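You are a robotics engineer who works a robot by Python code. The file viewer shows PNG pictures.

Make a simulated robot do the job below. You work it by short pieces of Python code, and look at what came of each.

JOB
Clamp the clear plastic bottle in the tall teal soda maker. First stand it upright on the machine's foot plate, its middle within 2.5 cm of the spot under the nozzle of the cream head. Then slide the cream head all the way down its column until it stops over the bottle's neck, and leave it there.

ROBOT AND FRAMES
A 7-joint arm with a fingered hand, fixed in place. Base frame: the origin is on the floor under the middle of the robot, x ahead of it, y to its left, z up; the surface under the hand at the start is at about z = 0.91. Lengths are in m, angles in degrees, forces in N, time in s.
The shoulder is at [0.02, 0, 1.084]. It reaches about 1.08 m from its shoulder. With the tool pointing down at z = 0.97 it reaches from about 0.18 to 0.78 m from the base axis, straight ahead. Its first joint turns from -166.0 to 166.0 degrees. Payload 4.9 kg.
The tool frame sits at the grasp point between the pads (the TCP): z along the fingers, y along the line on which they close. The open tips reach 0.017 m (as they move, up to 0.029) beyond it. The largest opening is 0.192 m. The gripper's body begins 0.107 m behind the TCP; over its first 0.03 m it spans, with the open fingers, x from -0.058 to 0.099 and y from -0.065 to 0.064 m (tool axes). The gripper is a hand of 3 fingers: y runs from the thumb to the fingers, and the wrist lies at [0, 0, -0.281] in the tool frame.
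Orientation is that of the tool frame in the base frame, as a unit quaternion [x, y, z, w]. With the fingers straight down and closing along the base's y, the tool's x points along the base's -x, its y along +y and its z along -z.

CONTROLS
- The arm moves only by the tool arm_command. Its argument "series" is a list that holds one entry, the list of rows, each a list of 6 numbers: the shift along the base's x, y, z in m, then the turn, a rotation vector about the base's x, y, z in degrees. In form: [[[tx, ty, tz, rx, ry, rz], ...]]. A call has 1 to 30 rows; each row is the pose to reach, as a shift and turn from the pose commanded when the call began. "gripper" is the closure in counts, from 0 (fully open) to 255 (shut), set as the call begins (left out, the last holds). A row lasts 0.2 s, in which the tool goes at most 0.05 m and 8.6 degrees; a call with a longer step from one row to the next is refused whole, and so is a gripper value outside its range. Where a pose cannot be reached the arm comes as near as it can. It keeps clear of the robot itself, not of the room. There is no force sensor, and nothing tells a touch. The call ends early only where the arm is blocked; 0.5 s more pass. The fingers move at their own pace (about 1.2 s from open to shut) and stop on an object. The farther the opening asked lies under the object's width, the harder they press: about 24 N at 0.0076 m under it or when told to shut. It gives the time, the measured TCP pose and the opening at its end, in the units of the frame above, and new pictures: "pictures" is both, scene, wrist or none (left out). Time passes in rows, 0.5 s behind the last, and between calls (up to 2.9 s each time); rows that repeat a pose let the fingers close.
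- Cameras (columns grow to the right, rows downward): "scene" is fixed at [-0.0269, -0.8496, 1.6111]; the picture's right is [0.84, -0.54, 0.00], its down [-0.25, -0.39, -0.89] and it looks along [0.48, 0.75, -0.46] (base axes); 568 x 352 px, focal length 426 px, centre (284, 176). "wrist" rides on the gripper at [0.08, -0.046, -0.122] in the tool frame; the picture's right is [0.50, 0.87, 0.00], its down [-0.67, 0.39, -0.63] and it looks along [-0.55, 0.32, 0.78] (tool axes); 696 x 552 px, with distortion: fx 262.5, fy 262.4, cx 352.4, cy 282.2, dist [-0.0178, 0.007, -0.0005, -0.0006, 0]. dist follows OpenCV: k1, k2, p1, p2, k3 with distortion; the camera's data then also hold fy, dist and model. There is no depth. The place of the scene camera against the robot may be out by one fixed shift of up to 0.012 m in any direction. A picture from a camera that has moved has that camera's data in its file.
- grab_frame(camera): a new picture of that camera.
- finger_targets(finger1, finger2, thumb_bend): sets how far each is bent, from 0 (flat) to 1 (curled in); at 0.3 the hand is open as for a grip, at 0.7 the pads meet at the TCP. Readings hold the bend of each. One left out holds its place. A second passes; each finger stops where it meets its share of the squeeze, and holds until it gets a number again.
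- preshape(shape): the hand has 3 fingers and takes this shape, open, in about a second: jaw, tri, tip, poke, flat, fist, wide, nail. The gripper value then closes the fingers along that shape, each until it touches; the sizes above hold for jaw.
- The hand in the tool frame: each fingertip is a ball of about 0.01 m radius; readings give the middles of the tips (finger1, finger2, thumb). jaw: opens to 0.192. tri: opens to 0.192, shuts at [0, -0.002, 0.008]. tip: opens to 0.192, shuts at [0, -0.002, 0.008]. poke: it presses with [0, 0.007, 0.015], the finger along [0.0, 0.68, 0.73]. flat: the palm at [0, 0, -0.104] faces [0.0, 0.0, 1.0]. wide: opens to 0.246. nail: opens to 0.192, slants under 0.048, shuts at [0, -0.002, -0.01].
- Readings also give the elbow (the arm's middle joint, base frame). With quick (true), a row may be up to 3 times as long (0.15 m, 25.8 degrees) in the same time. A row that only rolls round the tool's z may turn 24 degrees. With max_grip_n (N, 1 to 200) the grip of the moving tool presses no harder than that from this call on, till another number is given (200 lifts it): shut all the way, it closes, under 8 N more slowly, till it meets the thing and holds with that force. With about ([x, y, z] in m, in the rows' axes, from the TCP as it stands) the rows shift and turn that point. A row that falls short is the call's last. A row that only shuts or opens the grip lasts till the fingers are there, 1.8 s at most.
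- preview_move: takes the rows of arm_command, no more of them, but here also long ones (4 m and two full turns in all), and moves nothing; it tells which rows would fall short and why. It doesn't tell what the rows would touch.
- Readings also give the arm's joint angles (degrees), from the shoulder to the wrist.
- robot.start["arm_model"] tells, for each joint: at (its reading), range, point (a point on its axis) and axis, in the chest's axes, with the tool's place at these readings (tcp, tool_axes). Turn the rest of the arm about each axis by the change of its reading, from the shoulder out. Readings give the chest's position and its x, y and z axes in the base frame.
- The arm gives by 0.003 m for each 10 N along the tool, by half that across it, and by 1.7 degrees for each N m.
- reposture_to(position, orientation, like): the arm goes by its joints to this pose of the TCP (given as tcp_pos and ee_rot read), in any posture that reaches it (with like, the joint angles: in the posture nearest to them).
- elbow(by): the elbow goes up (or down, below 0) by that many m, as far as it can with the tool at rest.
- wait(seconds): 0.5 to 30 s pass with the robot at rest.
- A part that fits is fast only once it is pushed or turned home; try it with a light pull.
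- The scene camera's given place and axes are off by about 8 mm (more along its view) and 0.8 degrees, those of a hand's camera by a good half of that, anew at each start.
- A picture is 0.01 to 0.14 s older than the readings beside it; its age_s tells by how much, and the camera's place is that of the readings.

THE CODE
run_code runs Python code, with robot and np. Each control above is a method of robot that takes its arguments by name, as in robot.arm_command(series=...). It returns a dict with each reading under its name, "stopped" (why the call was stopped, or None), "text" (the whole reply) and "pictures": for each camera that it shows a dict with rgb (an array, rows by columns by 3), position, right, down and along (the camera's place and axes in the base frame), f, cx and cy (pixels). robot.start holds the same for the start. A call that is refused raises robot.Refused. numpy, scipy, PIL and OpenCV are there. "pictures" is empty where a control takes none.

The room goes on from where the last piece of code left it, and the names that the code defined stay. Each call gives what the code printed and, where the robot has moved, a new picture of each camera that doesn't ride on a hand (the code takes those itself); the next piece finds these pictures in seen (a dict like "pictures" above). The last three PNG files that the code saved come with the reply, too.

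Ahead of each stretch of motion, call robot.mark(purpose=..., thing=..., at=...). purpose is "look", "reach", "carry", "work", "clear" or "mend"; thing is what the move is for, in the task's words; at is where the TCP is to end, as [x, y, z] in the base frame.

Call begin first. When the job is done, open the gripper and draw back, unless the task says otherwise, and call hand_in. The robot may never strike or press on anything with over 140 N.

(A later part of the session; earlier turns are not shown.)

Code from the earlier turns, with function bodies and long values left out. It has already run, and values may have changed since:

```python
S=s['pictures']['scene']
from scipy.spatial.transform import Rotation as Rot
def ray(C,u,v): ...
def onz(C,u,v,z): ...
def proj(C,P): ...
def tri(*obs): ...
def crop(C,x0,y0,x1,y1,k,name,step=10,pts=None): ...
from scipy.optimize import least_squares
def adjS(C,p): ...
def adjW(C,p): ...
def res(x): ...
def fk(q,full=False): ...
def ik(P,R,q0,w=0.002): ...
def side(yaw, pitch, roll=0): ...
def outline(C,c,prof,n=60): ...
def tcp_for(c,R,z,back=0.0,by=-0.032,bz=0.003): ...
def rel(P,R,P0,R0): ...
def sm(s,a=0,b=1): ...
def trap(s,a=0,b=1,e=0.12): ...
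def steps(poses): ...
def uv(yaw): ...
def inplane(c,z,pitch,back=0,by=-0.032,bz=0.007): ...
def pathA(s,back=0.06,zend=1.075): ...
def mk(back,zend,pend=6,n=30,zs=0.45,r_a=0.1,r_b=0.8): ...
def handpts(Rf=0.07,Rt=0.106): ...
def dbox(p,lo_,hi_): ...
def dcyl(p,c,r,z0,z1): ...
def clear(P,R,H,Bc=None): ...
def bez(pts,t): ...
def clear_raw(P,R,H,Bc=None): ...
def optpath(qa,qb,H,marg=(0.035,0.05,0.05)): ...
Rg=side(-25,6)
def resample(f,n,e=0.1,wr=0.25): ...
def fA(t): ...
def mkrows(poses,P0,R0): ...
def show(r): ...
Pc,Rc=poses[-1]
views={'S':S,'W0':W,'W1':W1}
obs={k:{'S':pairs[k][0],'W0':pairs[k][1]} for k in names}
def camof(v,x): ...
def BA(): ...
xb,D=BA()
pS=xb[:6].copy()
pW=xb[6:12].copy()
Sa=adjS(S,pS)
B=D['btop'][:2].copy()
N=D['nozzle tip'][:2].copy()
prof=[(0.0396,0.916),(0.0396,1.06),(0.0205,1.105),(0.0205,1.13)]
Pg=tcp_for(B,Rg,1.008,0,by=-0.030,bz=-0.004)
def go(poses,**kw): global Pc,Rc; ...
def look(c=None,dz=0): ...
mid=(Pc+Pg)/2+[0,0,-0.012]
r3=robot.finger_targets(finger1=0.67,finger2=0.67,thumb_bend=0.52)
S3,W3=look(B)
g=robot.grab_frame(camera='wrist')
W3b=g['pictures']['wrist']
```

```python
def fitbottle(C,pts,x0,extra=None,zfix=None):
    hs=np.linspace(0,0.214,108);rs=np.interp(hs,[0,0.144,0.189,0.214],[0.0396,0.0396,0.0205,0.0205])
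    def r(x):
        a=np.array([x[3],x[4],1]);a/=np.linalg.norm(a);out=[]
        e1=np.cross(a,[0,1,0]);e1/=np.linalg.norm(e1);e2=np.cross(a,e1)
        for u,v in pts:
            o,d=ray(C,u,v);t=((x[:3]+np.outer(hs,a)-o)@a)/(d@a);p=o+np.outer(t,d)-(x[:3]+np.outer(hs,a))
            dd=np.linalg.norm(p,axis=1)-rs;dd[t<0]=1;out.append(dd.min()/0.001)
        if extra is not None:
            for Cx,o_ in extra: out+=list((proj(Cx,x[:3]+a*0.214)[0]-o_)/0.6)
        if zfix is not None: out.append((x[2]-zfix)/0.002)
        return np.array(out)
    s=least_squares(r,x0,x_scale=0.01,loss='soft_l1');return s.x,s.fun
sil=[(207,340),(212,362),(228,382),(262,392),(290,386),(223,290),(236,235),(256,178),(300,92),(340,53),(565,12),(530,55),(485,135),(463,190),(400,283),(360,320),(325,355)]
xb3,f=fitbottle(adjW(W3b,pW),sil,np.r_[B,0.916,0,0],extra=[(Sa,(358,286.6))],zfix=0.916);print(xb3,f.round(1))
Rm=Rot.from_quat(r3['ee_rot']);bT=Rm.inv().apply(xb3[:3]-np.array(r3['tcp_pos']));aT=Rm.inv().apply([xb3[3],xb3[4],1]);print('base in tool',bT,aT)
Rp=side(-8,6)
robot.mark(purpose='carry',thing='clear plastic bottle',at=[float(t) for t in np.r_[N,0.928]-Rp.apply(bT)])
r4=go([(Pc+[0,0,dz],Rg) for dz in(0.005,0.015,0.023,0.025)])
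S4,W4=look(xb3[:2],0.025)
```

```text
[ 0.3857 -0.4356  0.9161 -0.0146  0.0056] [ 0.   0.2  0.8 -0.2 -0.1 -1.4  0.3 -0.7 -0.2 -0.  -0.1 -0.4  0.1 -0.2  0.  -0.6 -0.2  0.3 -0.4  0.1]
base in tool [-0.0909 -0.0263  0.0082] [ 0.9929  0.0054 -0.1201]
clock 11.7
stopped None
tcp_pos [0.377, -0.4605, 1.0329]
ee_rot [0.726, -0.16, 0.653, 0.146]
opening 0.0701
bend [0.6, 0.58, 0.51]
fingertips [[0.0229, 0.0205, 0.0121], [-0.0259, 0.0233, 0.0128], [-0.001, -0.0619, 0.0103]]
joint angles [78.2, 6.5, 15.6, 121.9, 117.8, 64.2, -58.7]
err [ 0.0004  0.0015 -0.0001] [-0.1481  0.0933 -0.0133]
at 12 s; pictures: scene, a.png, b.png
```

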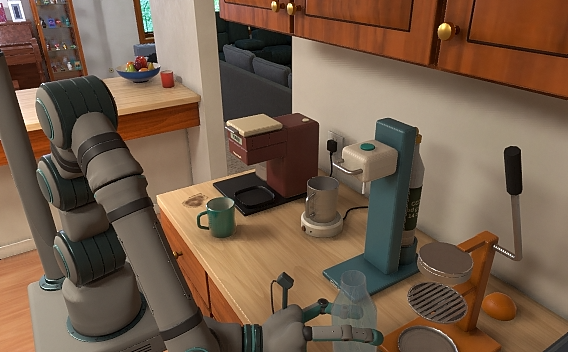

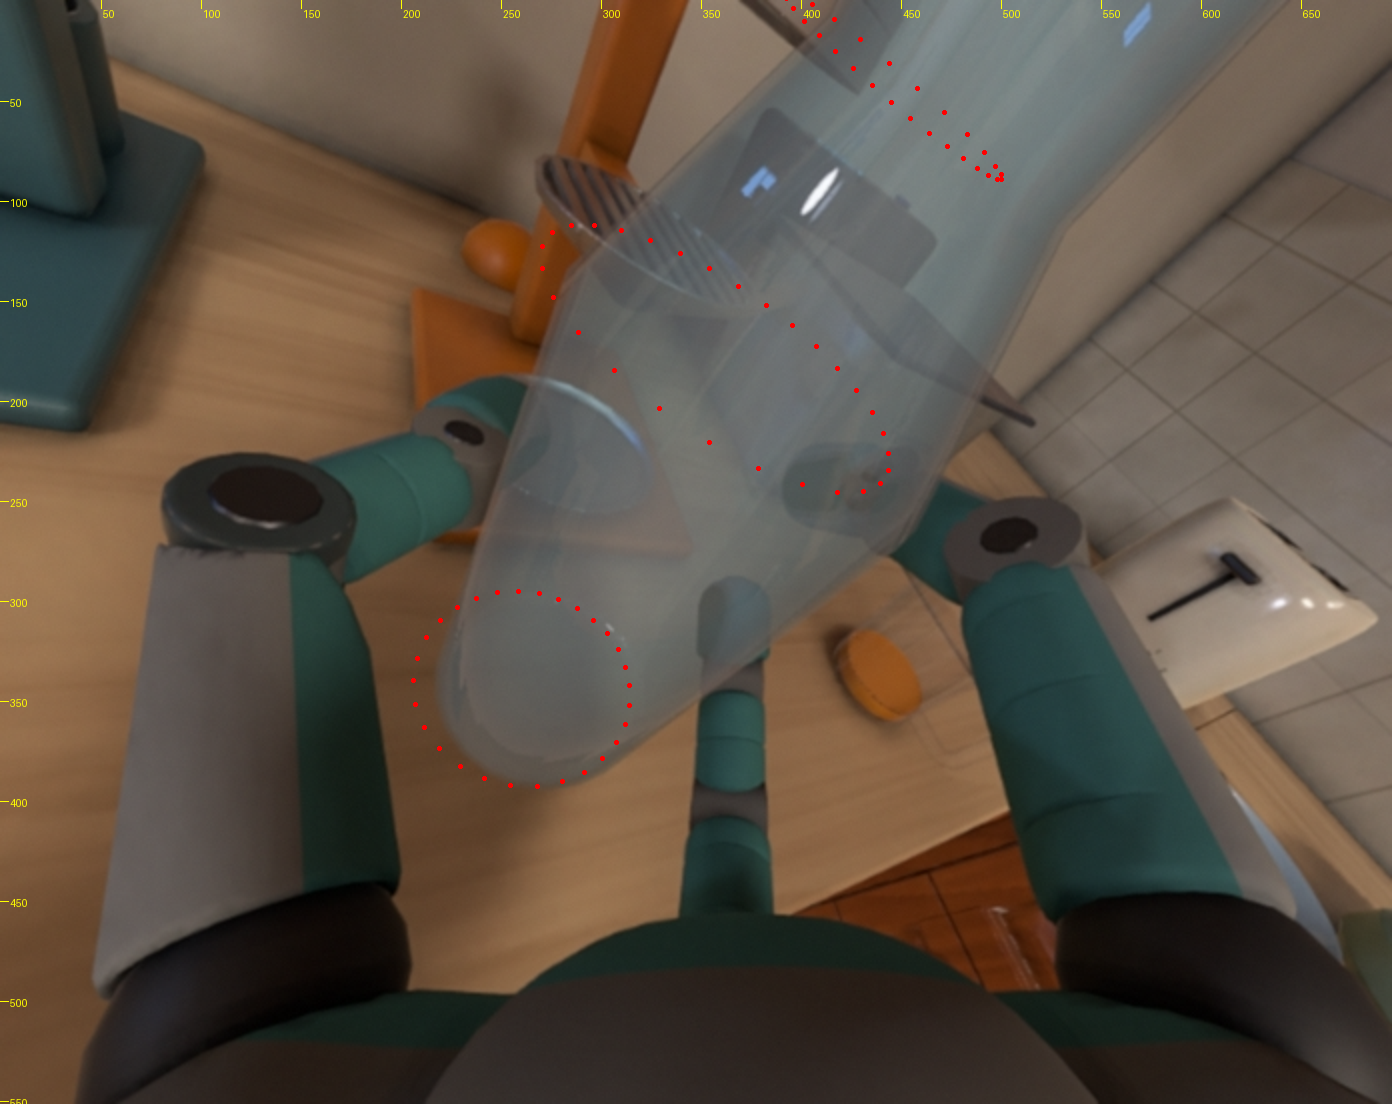

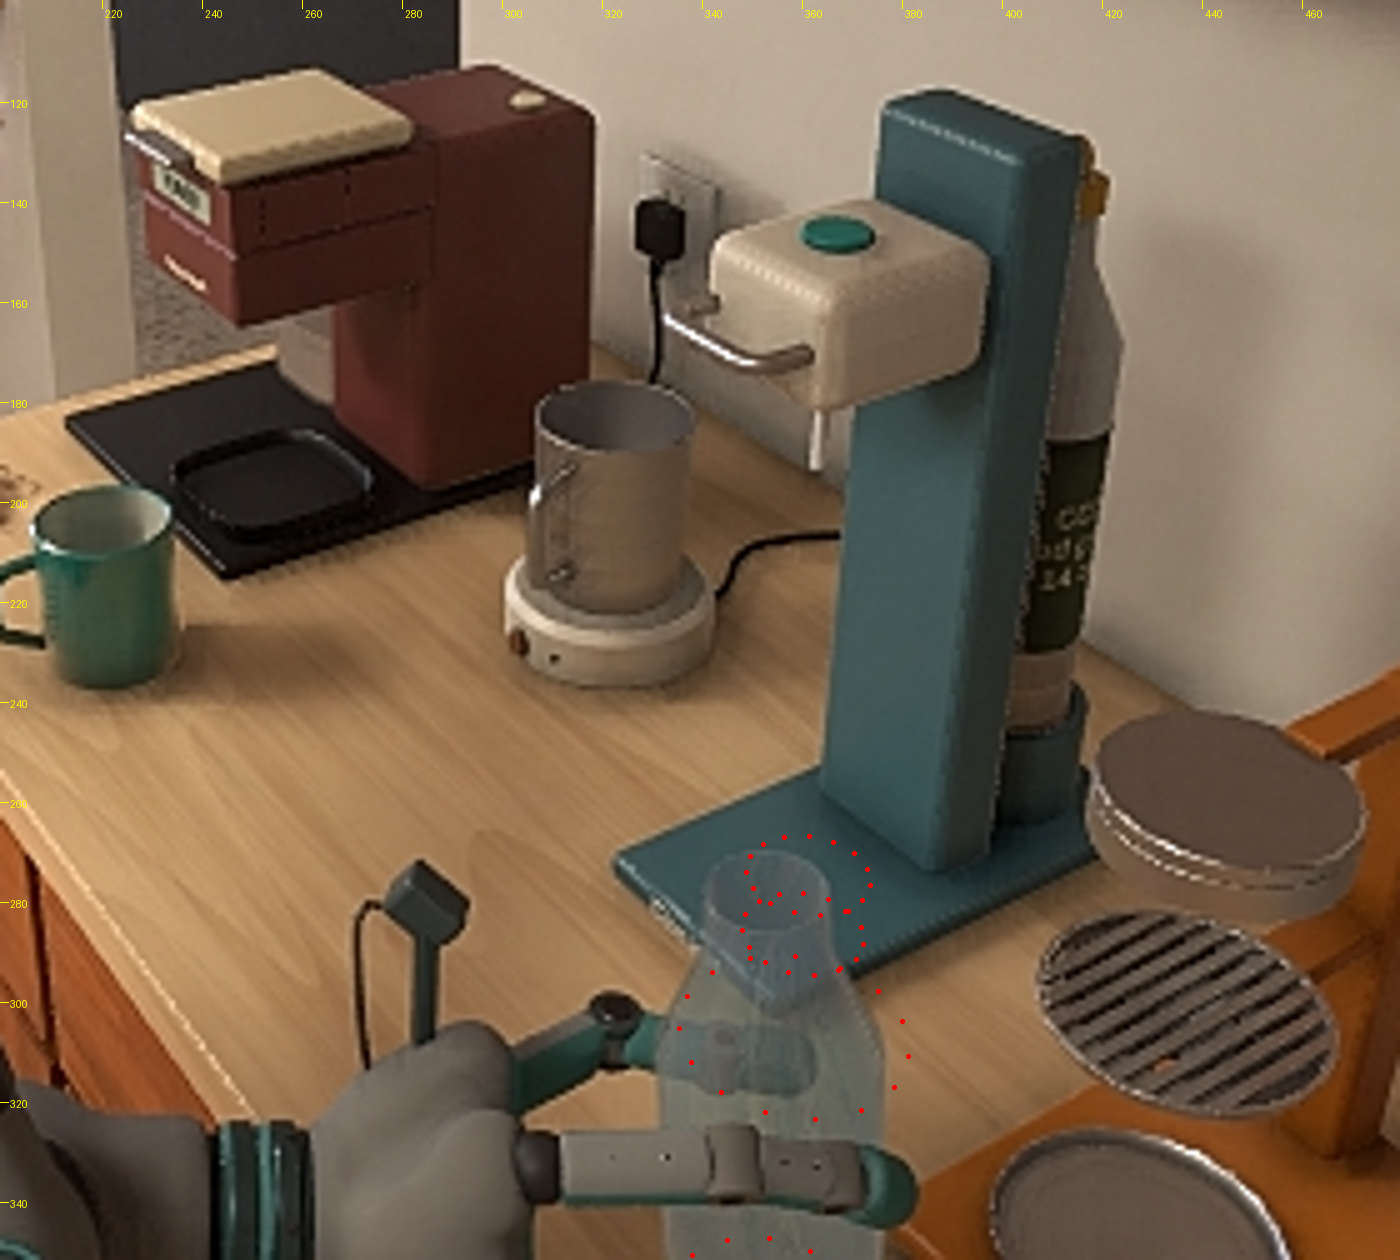

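```python
W4b=robot.grab_frame(camera='wrist')['pictures']['wrist'];S4b=robot.grab_frame(camera='scene')['pictures']['scene']
print((np.abs(W4b['rgb'].astype(float)-W4['rgb']).max(2)>30).sum())
crop(W4b,190,0,660,420,3,'a.png',step=20)
crop(S4b,315,255,400,352,10,'b.png',step=10)
```

```text
0
at 12 s; pictures: a.png, b.png
```

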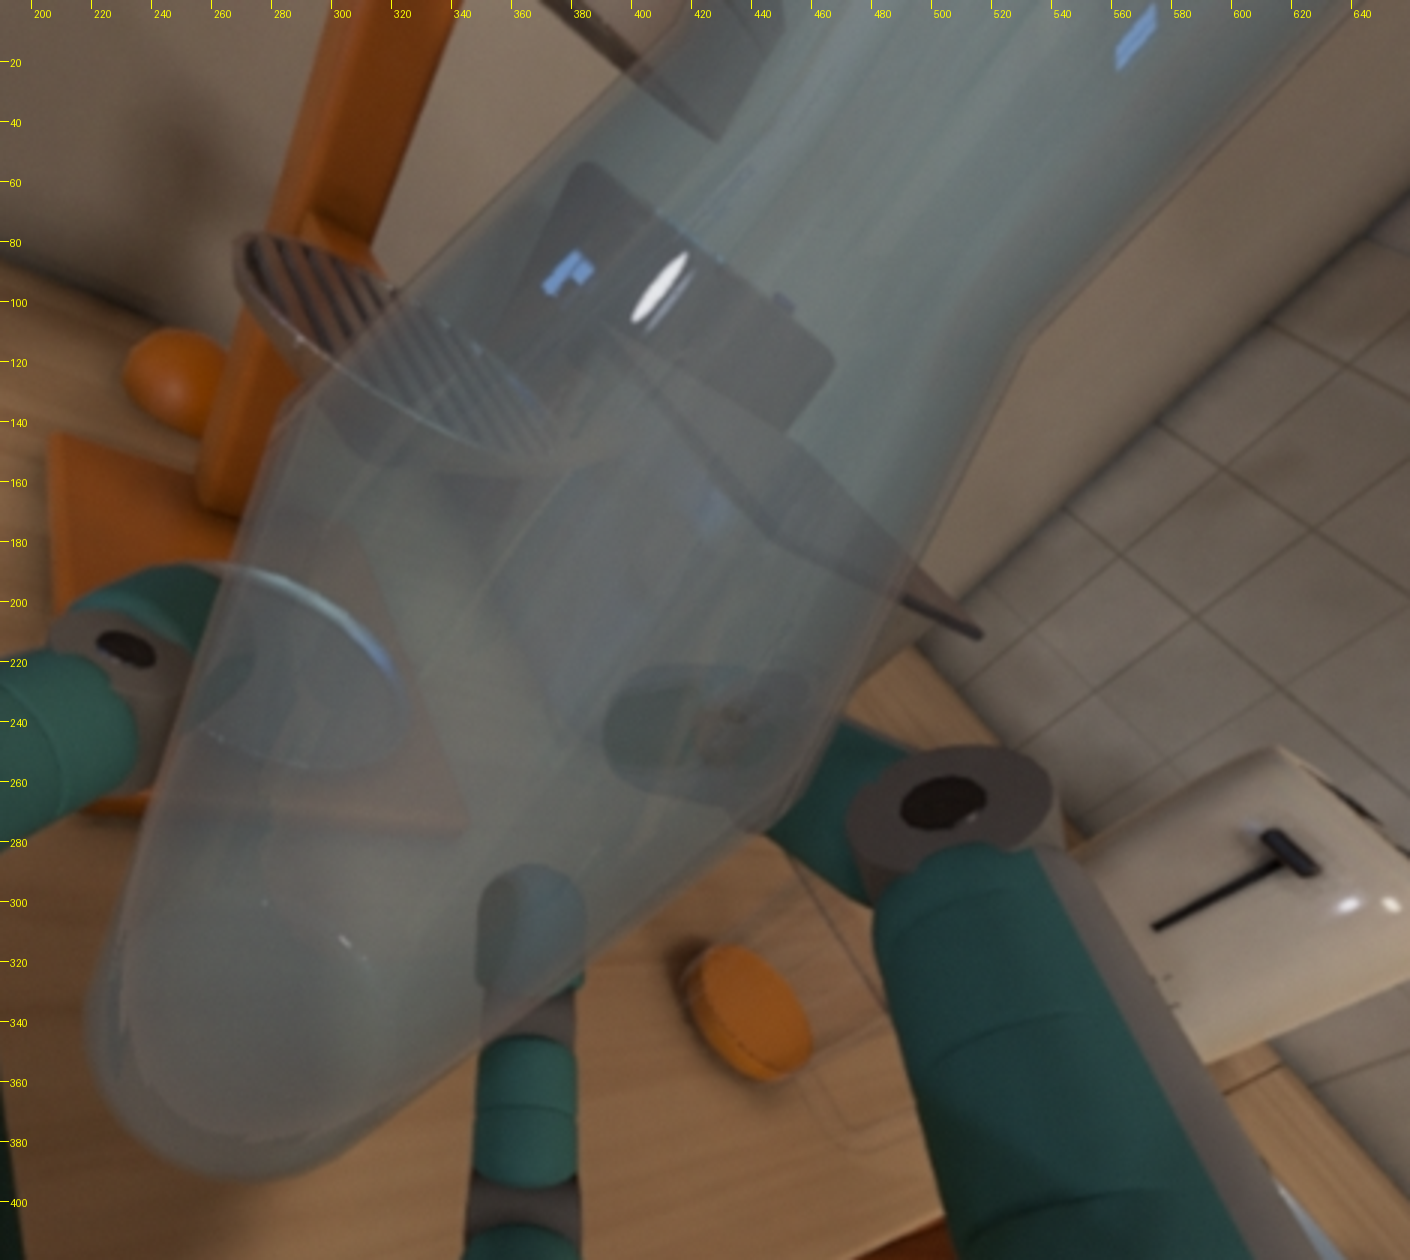

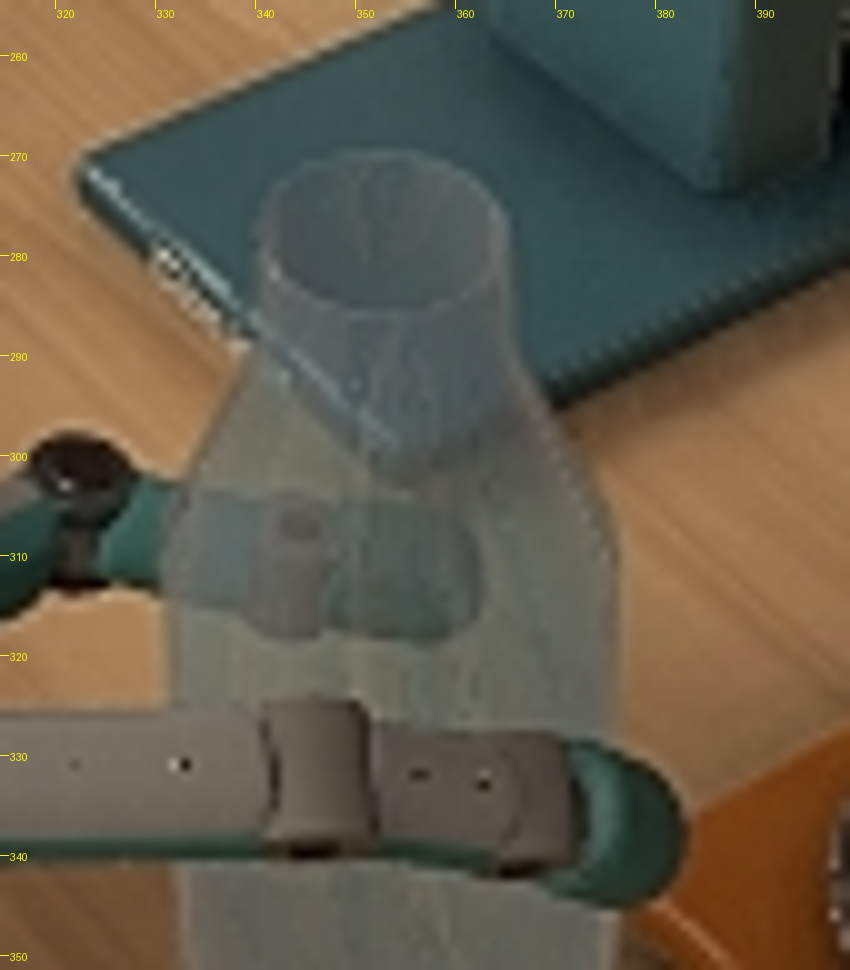

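```python
sil4=[(217.5,340),(223,366),(242,386),(272,393),(300,387),(230,294),(244,245),(262,195),(274,155),(305,115),(350,70),(385,37),(625,16),(590,51),(550,94),(515,150),(496,190),(474,230),(420,293),(380,323),(335,358)]
xb4,f=fitbottle(adjW(W4b,pW),sil4,np.r_[B,0.941,-0.08,0],extra=[(Sa,(352.8,277.6))]);print(xb4,f.round(1))
Rm=Rot.from_quat(r4['ee_rot']);a4=np.array([xb4[3],xb4[4],1]);a4/=np.linalg.norm(a4)
bT=Rm.inv().apply(xb4[:3]-np.array(r4['tcp_pos']));aT=Rm.inv().apply(a4);print('base in tool',bT,aT,'lean',np.degrees(np.arccos(a4[2])))
def upright(R,aT):
    a=R.apply(aT);ax_=np.cross(a,[0,0,1]);s=np.linalg.norm(ax_);return Rot.from_rotvec(ax_/s*np.arcsin(s))*R
Rp=upright(side(-8,6),aT);print(Rp.apply([0,0,1]),Rp.apply([0,1,0]),np.r_[N,0.928]-Rp.apply(bT))
print(ik(np.r_[N,0.928]-Rp.apply(bT),Rp,np.array(r4['joint angles'])))
```

```text
[ 0.3848 -0.4422  0.9413 -0.0783  0.0413] [-0.3  0.2  0.4 -0.5  0.7 -0.1  0.6 -0.2  0.1 -0.4  0.1  0.6 -0.3 -0.2  0.6  1.3  1.2  0.3 -0.6 -0.9 -0.8 -1.   0.2]
base in tool [-0.0911 -0.0202  0.0089] [ 0.9814 -0.0013 -0.1921] lean 5.056604776449823
[ 0.9719 -0.1364 -0.1921] [-0.1392 -0.9903 -0.0013] [ 0.5763 -0.2506  1.0191]
(array([ 44.3917,   4.4011,  15.6657, 124.1738, 132.2261,  51.8821, -63.7586]), np.float64(0.0003799964737650625))
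at 12 s; pictures: none, as the robot has not moved
```

```python
def slerp(Ra,Rb,t): return Rot.from_rotvec((Rb*Ra.inv()).as_rotvec()*t)*Ra
b0=Pc+Rc.apply(bT);b1=np.array([0.475,N[1]-0.003,0.938]);Ra=Rc
ps=[]
for s_ in np.linspace(0,1,14)[1:]:
    t=float(trap(s_,0,1,0.3));R=slerp(Ra,Rp,t)
    b=bez([b0,[0.385,-0.34,0.952],[0.40,-0.24,0.945],b1],t);ps.append((b-R.apply(bT),R))
print(steps([(Pc,Rc)]+ps));pv=robot.preview_move(series=[mkrows(ps,Pc,Rc)])['text'];print(pv)
assert pv.startswith('every')
robot.mark(purpose='carry',thing='clear plastic bottle',at=[float(t) for t in np.r_[N,0.928]-Rp.apply(bT)])
r5=go(ps)
S5,W5=look(b1[:2],b1[2]-0.916)
```

```text
(np.float64(0.031237886494184387), np.float64(1.948950788809637))
every row is in reach
fingertips at the last pose, as now bent (base frame): [[0.494, -0.274, 1.05], [0.485, -0.276, 1.002], [0.499, -0.192, 1.028]]
clock 14.6
stopped None
tcp_pos [0.4803, -0.2517, 1.0292]
ee_rot [0.77, -0.054, 0.635, 0.043]
opening 0.0694
bend [0.6, 0.58, 0.51]
fingertips [[0.0229, 0.0205, 0.0121], [-0.0259, 0.0233, 0.0128], [-0.001, -0.0619, 0.0103]]
joint angles [55.7, -9.2, 20.8, 131.7, 119.9, 56.9, -58.0]
err [-0.0006  0.0019  0.0001] [ 0.0479 -0.0938  0.0914]
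at 15 s; pictures: scene, a.png, b.png
```

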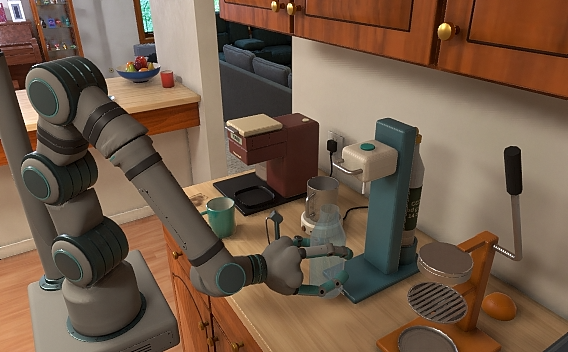

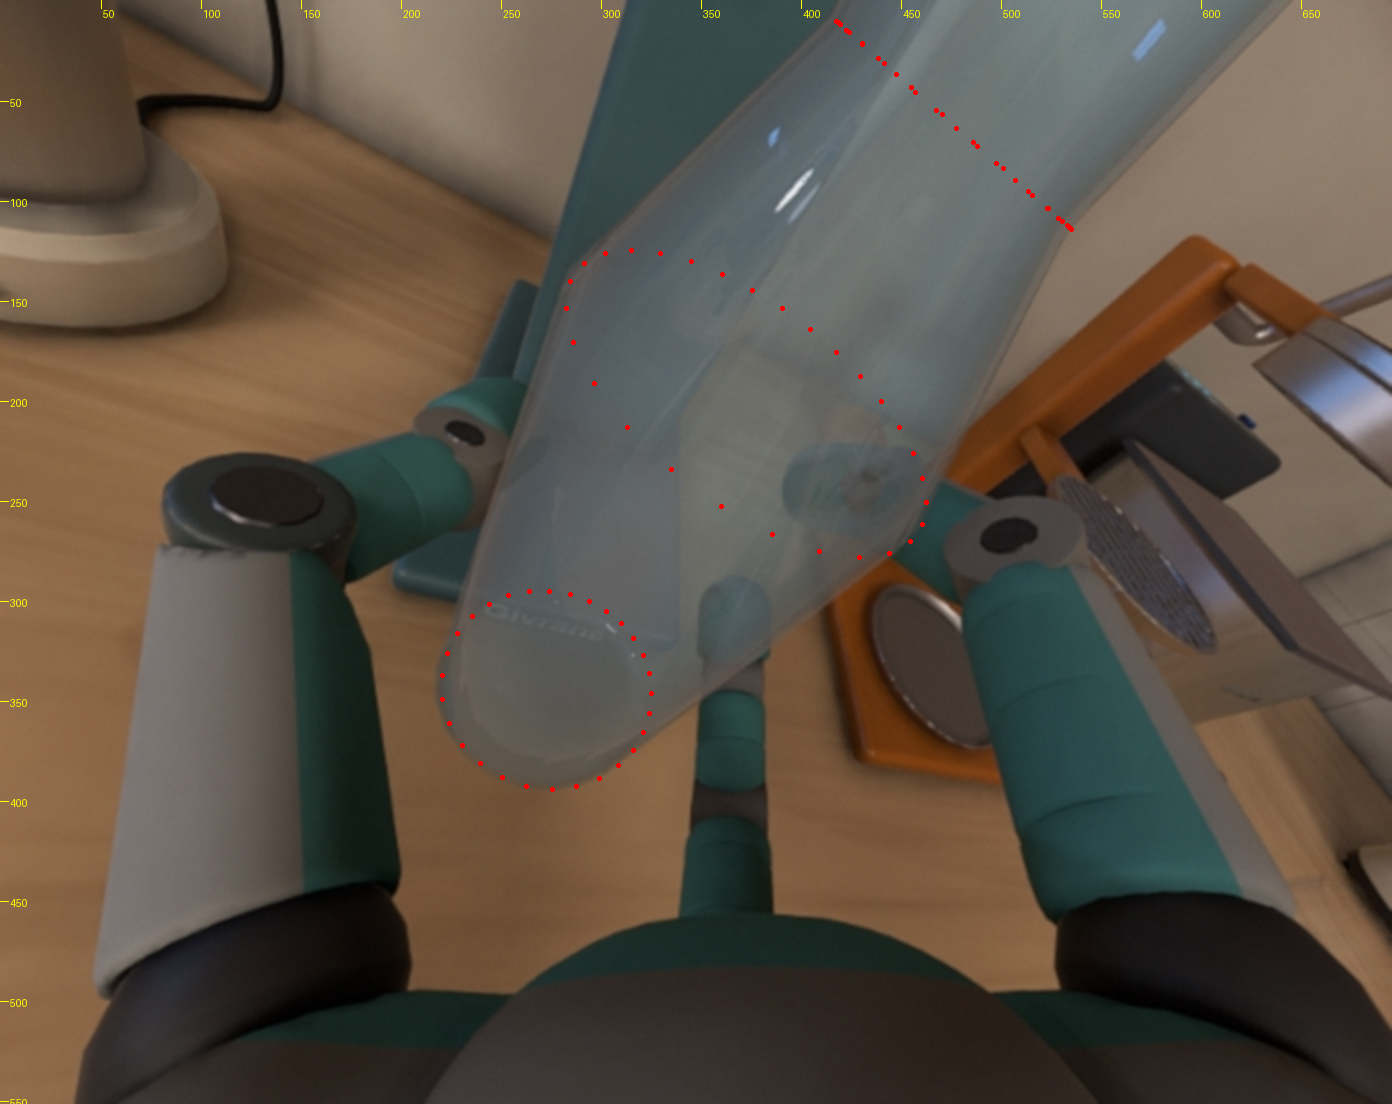

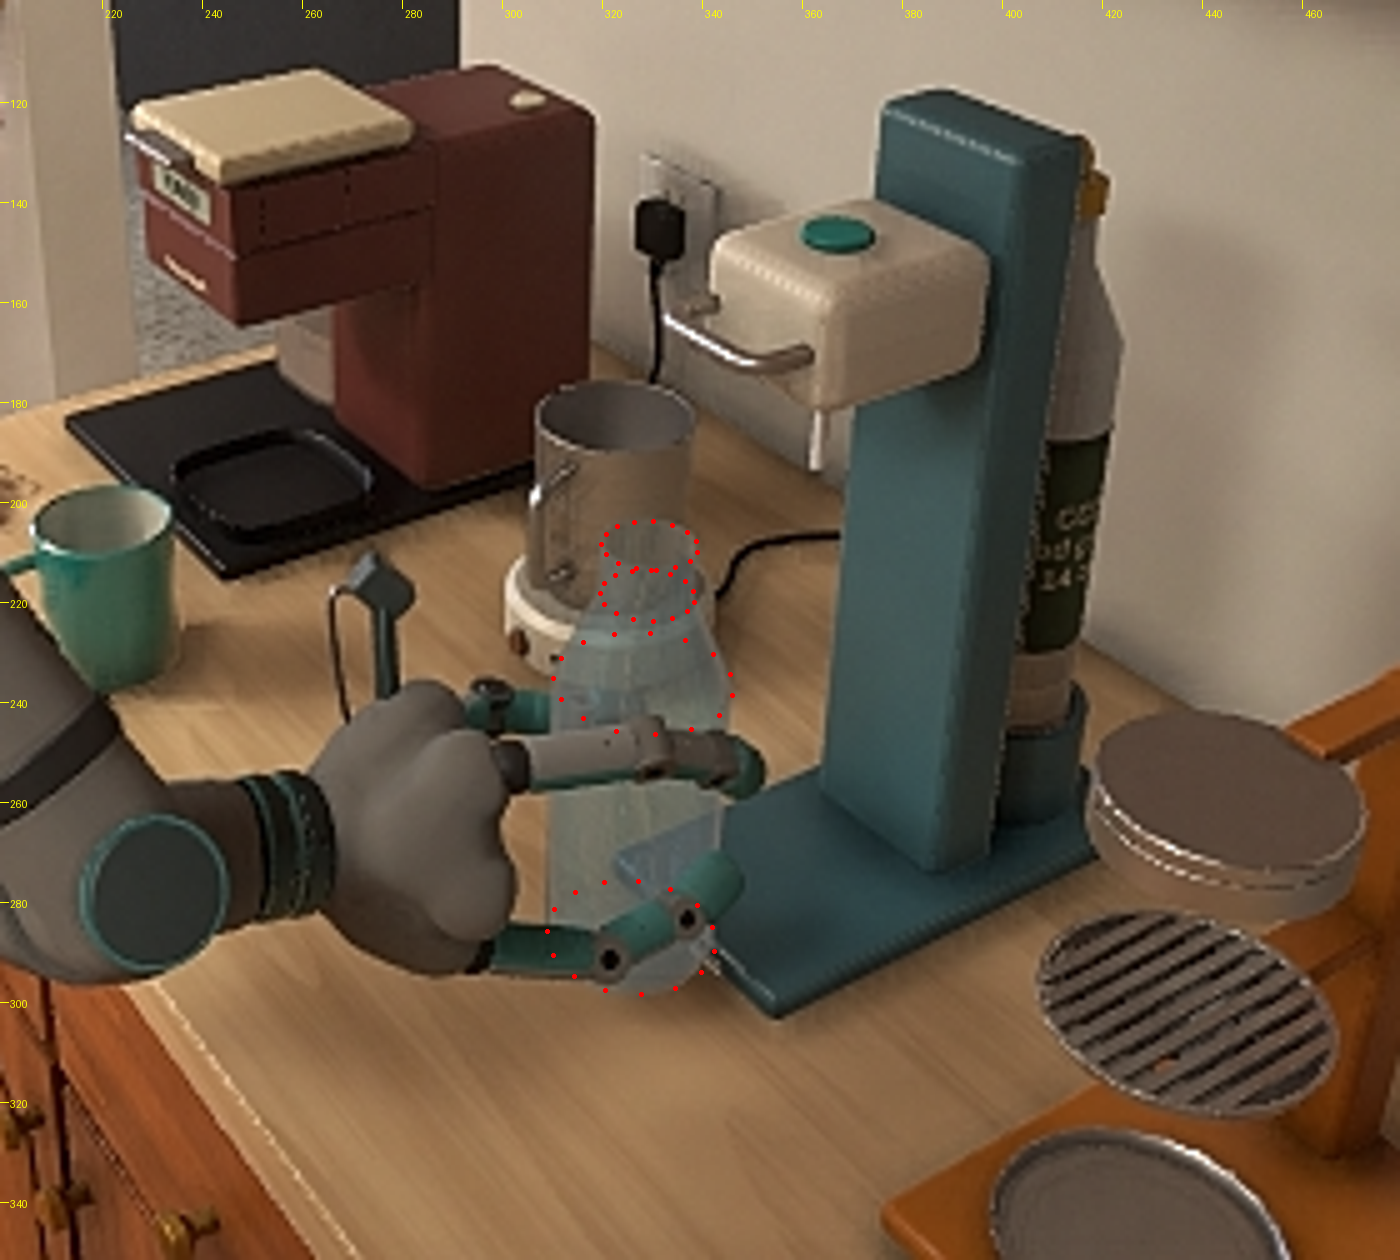

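```python
views['W5']=W5;views['W4']=W4b
obs['plate FL(+y)']['W5']=(198.5,285.5)
obs['plate FR(-y)']['W5']=(335,319.5);obs['plate FR(-y)']['W4']=(39,203);obs['plate FR(-y)']['S']=(354.8,299.8)
obs['press base corner']['W5']=(433,373.5)
obs['col FR']['W4']=(43,107)
xb,D=BA()
Wa5=adjW(W5,xb[6:12])
crop(W5,170,120,460,400,4,'a.png',step=20,pts=proj(Wa5,[D[k] for k in('plate FL(+y)','plate FR(-y)','col FL','col FR','press base corner')]))
```

```text
[ 0.0074  0.001   0.012   0.7717 -0.1083  0.7513  0.0007  0.0003  0.0034  0.048  -0.5061  0.1208  0.0619  0.0017 -0.0015 -0.0001  0.9145  0.0401]
[ 0.8  0.1  1.3  1.3 -0.2  1.3  0.2  0.1  0.8  0.1 -1.3  0.3  2.2  0.9  0.5  1.5 -0.5  1.3 -2.7 -0.5  0.4  0.2 -0.5 -0.3  0.4 -0.   0.3 -0.4 -0.3 -0.1 -0.
  0.2 -0.3  0.1 -0.2  0.5 -0.3  0.4 -0.4 -0.6 -0.3  0.1 -0.2  0.2 -0.2  0.2  0.6 -0.  -0.1  1.5 -0.7 -0.6  0.2  0.1  0.5  0.3  0.2  0.6  1.7  0.6  0.3  0.1
 -0.  -0.2  0.1 -0.1 -0.  -0.1  0.  -0.1  0.1 -0.   0.1 -0.   0.  -0.   0.   0.  -0.3 -0.2 -0.3  0.4 -1.2 -0.7  0.6 -0.5 -0.2 -0.5  0.  -0.1  0.  -0.1  0.1
  0.1 -0.   0.1 -0.1 -1.   0.  -0.9  0.3  0.2 -0.4  0.1 -0.4  0.6  0.3  0.4  0.1 -0.6  0.  -1.   0.4  0.9 -0.5 -0.2  0.1  0.1 -0.8  0.1  0.6  0.1 -0.9  0.2
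  1.1 -0.2 -0.2 -0.2  0.1  0.3  0.2 -0.1  0.6 -0.2 -0.5  0.   0.3  0.9 -0.4 -2.   0.1 -0.1 -0.1  0.6 -0.1 -0.3]
button [ 0.5725 -0.2278  1.2733]
nozzle tip [ 0.5716 -0.2282  1.1597]
plate FL(+y) [ 0.513  -0.1679  0.9242]
plate FR(-y) [ 0.5156 -0.2921  0.9214]
col FL [ 0.6354 -0.1862  0.9255]
col FR [ 0.634  -0.2727  0.9301]
handle root -y [ 0.5317 -0.2581  1.2384]
handle root +y [ 0.5314 -0.198   1.2386]
handle mid [ 0.5013 -0.2294  1.241 ]
press base corner [ 0.4762 -0.4077  0.9211]
mug top [0.3796 0.1451 1.0076]
frother top [0.641  0.0098 1.0602]
coffee button [0.7242 0.2219 1.1731]
mat corner [0.477  0.1882 0.9179]
mat corner2 [0.4757 0.4331 0.9177]
press BL [ 0.6779 -0.4085  0.9214]
press FR [ 0.4758 -0.5544  0.9217]
btop [ 0.3853 -0.4345  1.1313]
grate [ 0.5457 -0.4792  1.0509]
orange [ 0.791  -0.475   0.9138]
at 15 s; pictures: a.png
```

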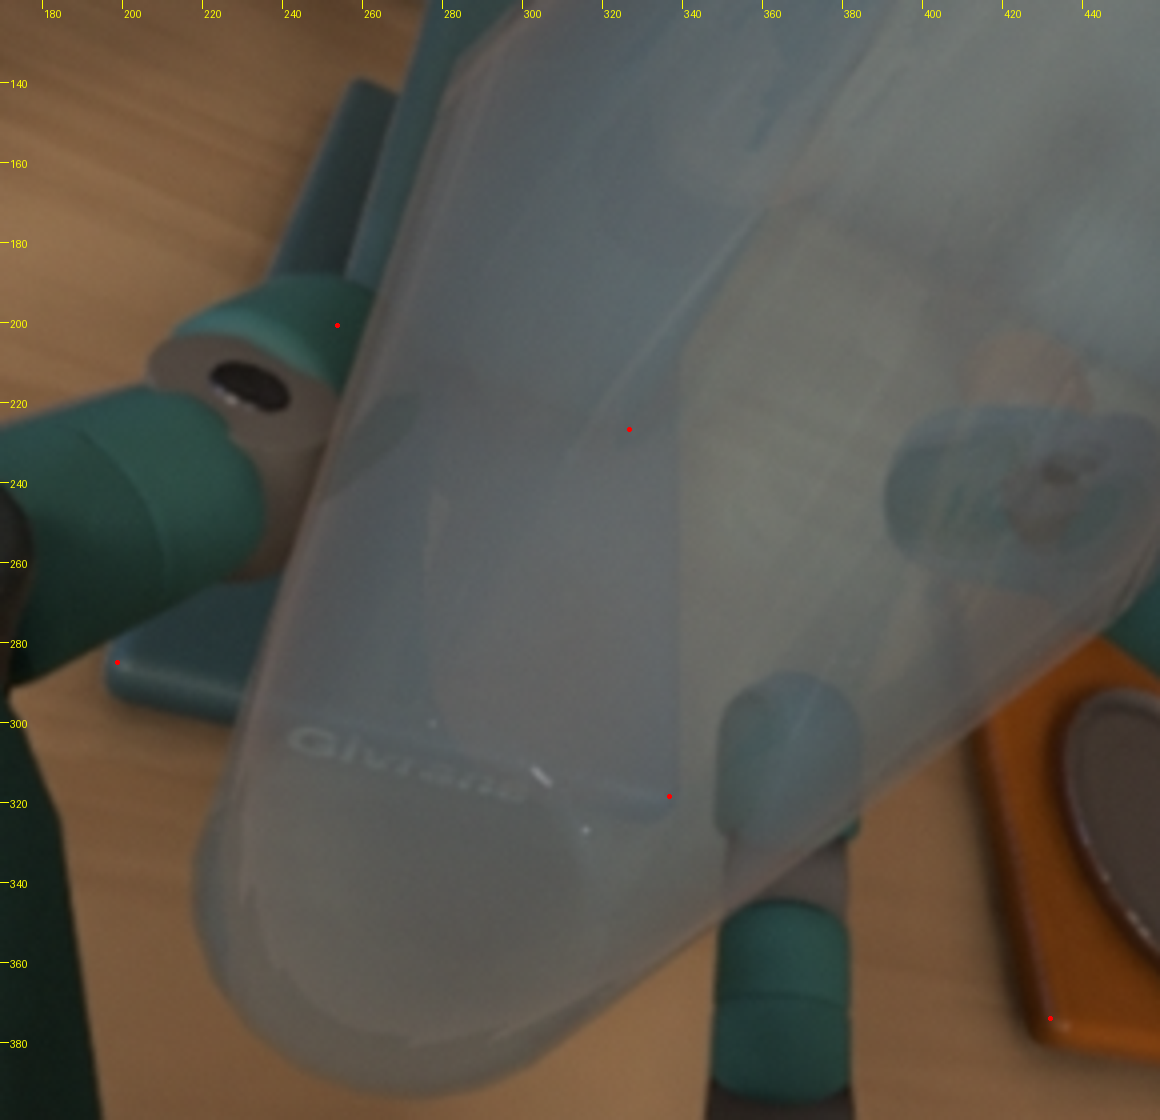

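```python
N=np.array([0.5712,-0.229])
bc=Pc+Rc.apply(bT);tgt=np.array([N[0]+0.0005,N[1]-0.0018,0.9355])
ps=[]
for s_ in np.linspace(0,1,8)[1:]:
    t=float(sm(s_));b=bc+(tgt-bc)*t;b[2]=bc[2]+(tgt[2]-bc[2])*min(1,2*t);ps.append((b-Rp.apply(bT),Rp))
for z in(0.932,0.9285,0.9265): ps.append((np.r_[tgt[:2],z]-Rp.apply(bT),Rp))
robot.mark(purpose='carry',thing='clear plastic bottle',at=[float(t) for t in ps[-1][0]])
r6=go(ps)
S6,W6=look(N,0.9265-0.916)
crop(S6,320,165,410,300,8,'c.png',step=10)
```

```text
clock 16.9
stopped None
tcp_pos [0.5775, -0.2505, 1.0209]
ee_rot [0.767, -0.056, 0.637, 0.043]
opening 0.0693
bend [0.6, 0.59, 0.51]
fingertips [[0.0237, 0.0203, 0.0133], [-0.0265, 0.0247, 0.0126], [0.0001, -0.0606, 0.0098]]
joint angles [44.2, 0.0, 22.8, 120.0, 131.8, 51.3, -62.4]
err [-0.0001  0.0016  0.0033] [ 0.1658 -0.4986 -0.0937]
at 17 s; pictures: scene, a.png, b.png, c.png
```

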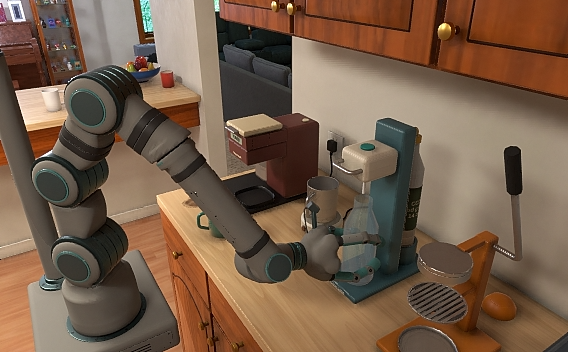

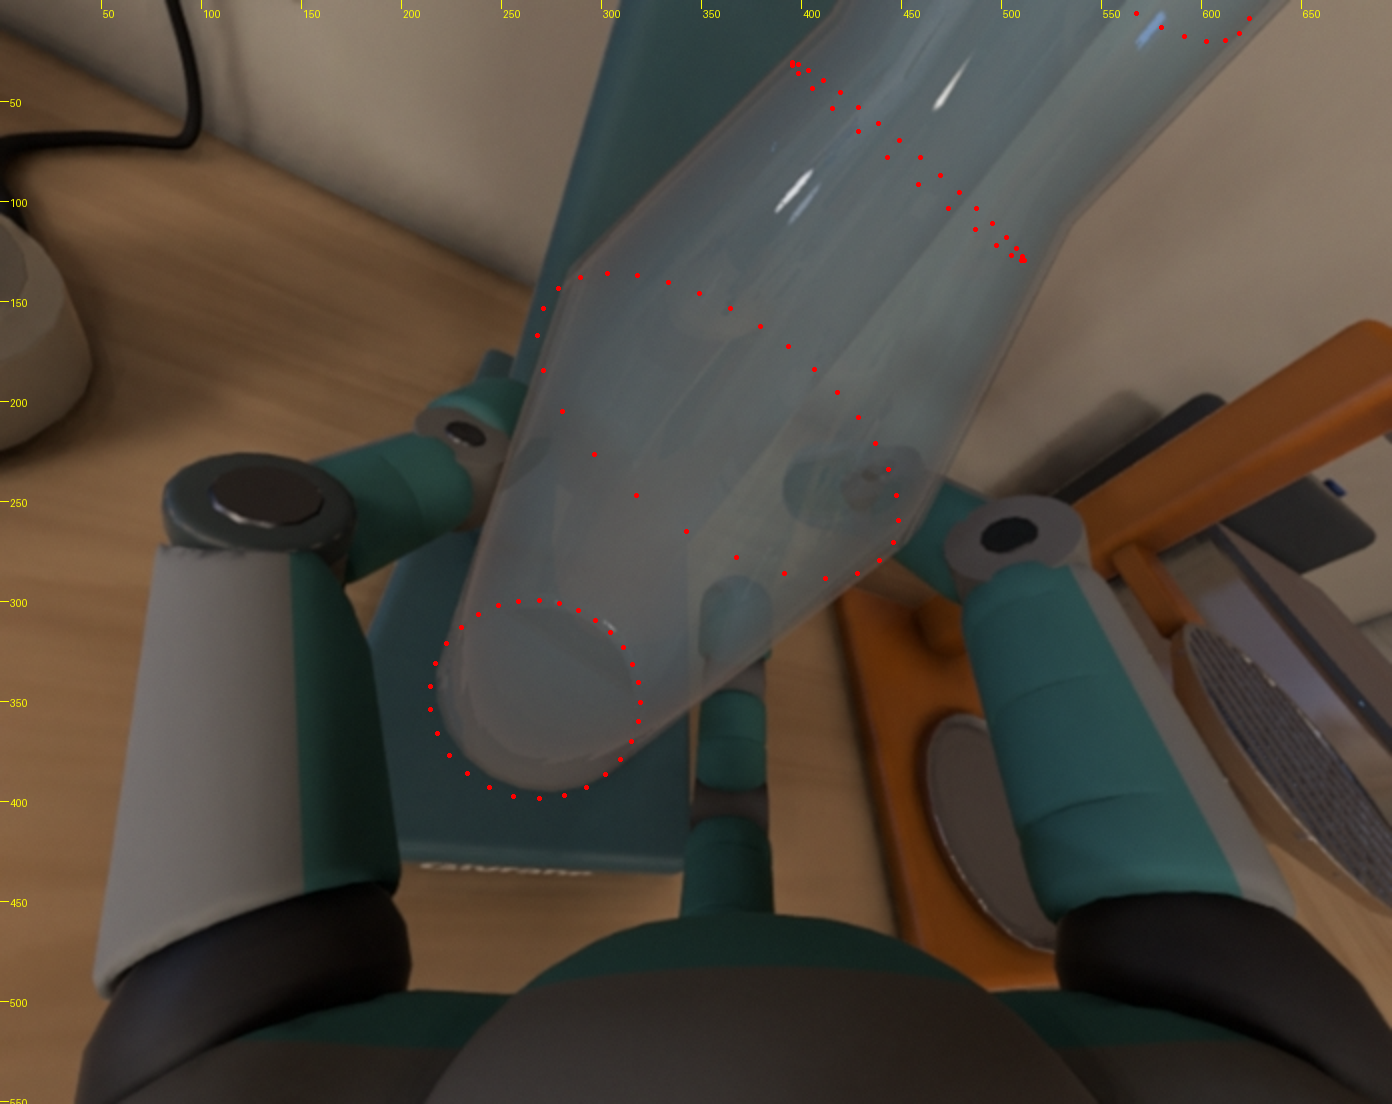

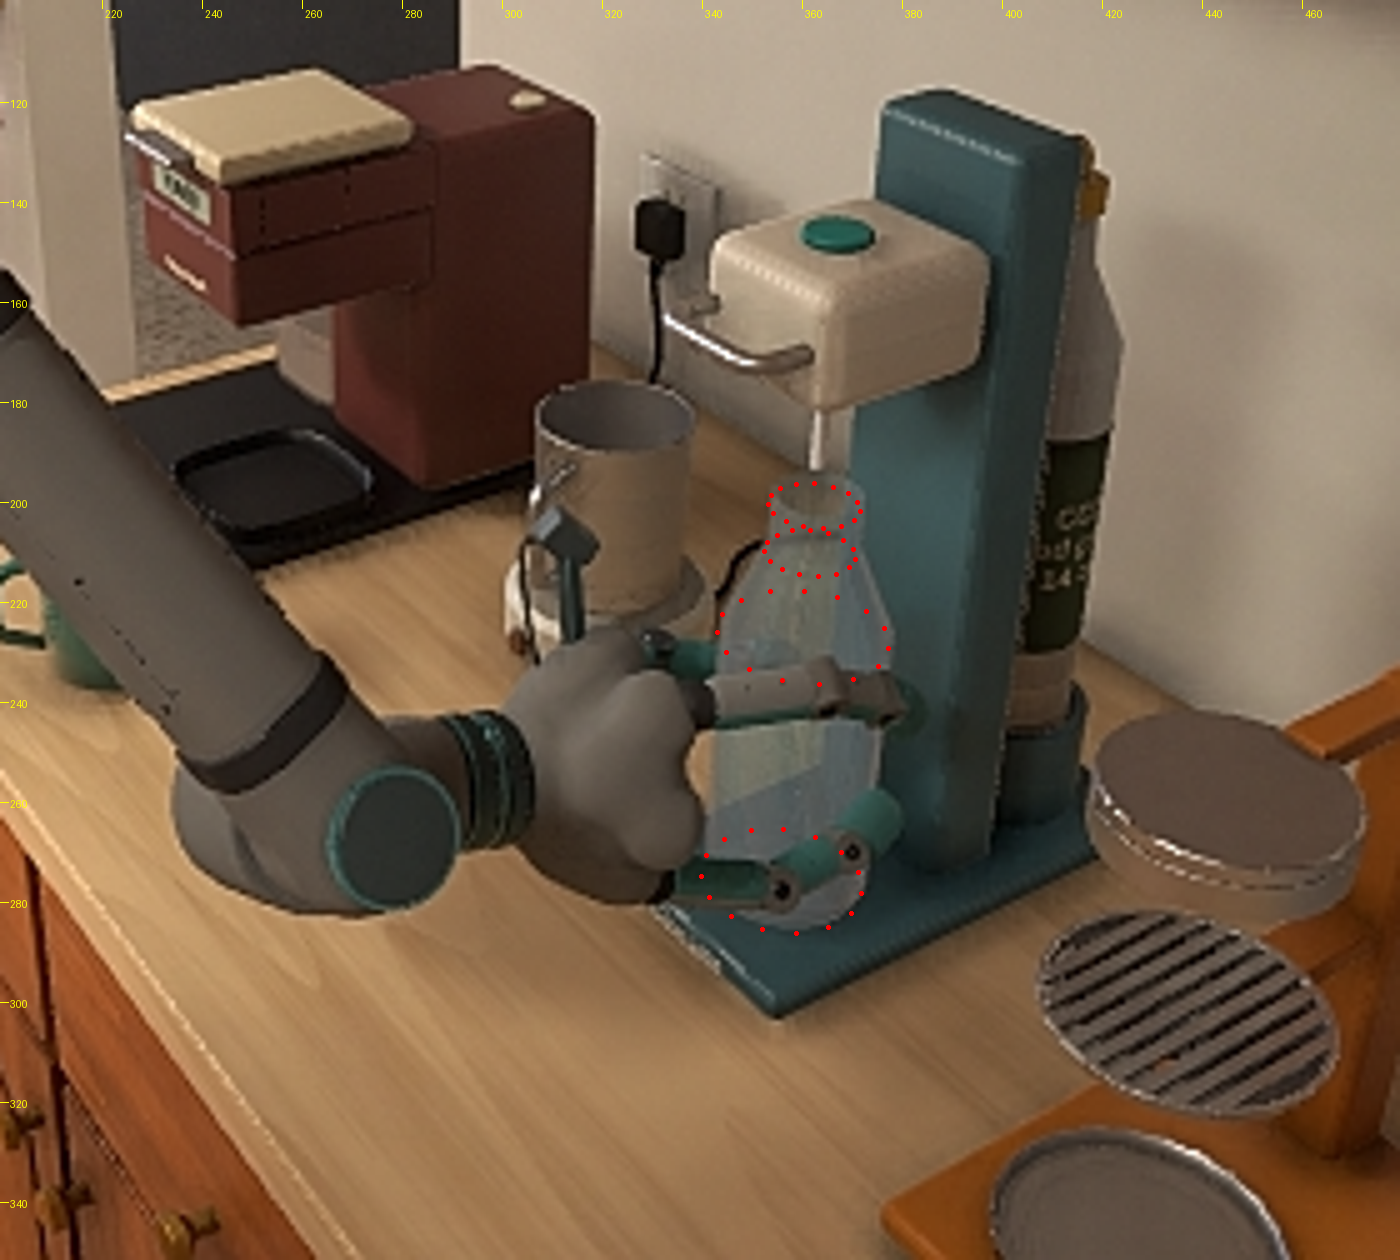

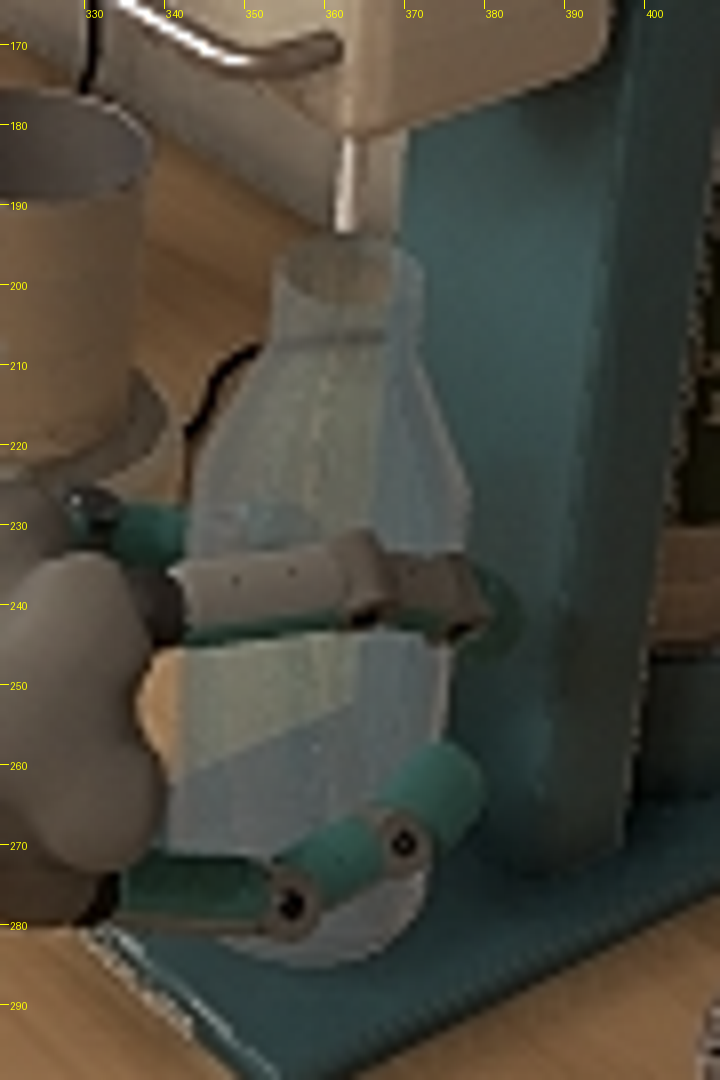

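```python
zt=Rc.apply([0,0,1]);yt=Rc.apply([0,1,0]);zh=np.r_[zt[:2],0]/np.linalg.norm(zt[:2])
Pout=Pc-0.105*zh+0.010*yt+[0,0,0.03]
robot.mark(purpose='clear',thing='clear plastic bottle',at=[float(t) for t in Pout])
r7=robot.finger_targets(finger1=0.42,finger2=0.42,thumb_bend=0.32);show(r7)
S7,W7=look(N,0.930-0.916)
Hd=np.array([0.501,-0.229,1.241])
for yaw,pitch in((0,10),(8,10),(8,15),(12,15),(15,15),(12,20),(0,35),(8,30)):
    R=side(yaw,pitch,-90);Ph=Hd-R.apply([0,-0.004,0.006]);Pq=Ph-R.apply([0,0,0.04])
    seq=[(Pout,Rc),((Pout+Pq)/2+[-0.01,0,0],slerp(Rc,R,0.5)),(Pq,R),(Ph,R),(Ph+[0,0,-.075],R),(Pq+[-0.02,0,-.075],R)]
    print(yaw,pitch,robot.preview_move(series=[mkrows(seq,Pc,Rc)])['text'].split('\n')[0],ik(Pq,R,np.array([55,-15,5,125,90,55,-100.]))[0].round(0))
```

```text
clock 18.2
stopped None
tcp_pos [0.5778, -0.2507, 1.0178]
ee_rot [0.769, -0.054, 0.635, 0.043]
opening 0.1215
bend [0.49, 0.47, 0.36]
fingertips [[0.052, 0.0303, 0.0095], [-0.055, 0.0319, 0.0098], [-0.0003, -0.0962, 0.0098]]
joint angles [44.1, 0.2, 23.0, 119.9, 131.9, 51.2, -62.8]
0 10 would fall short: row 3 (row 3: the arm would meet the robot's body; short by 0.033 m and 15.0 degrees; another posture of the arm reaches the last pose) [ 55. -27.   1. 129.  87.  53. -99.]
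8 10 every row is in reach [  58.  -20.    2.  123.   86.   65. -102.]
8 15 every row is in reach [ 56. -20.  -0. 121.  79.  62. -95.]
12 15 every row is in reach [ 57. -17.   0. 118.  79.  67. -97.]
15 15 every row is in reach [ 58. -14.   0. 116.  78.  71. -98.]
12 20 every row is in reach [ 55. -17.  -1. 116.  72.  65. -90.]
0 35 every row is in reach [ 37. -21.  -5. 116.  41.  50. -53.]
8 30 every row is in reach [ 46. -18.  -4. 114.  56.  59. -72.]
at 18 s; pictures: scene, a.png, b.png
```

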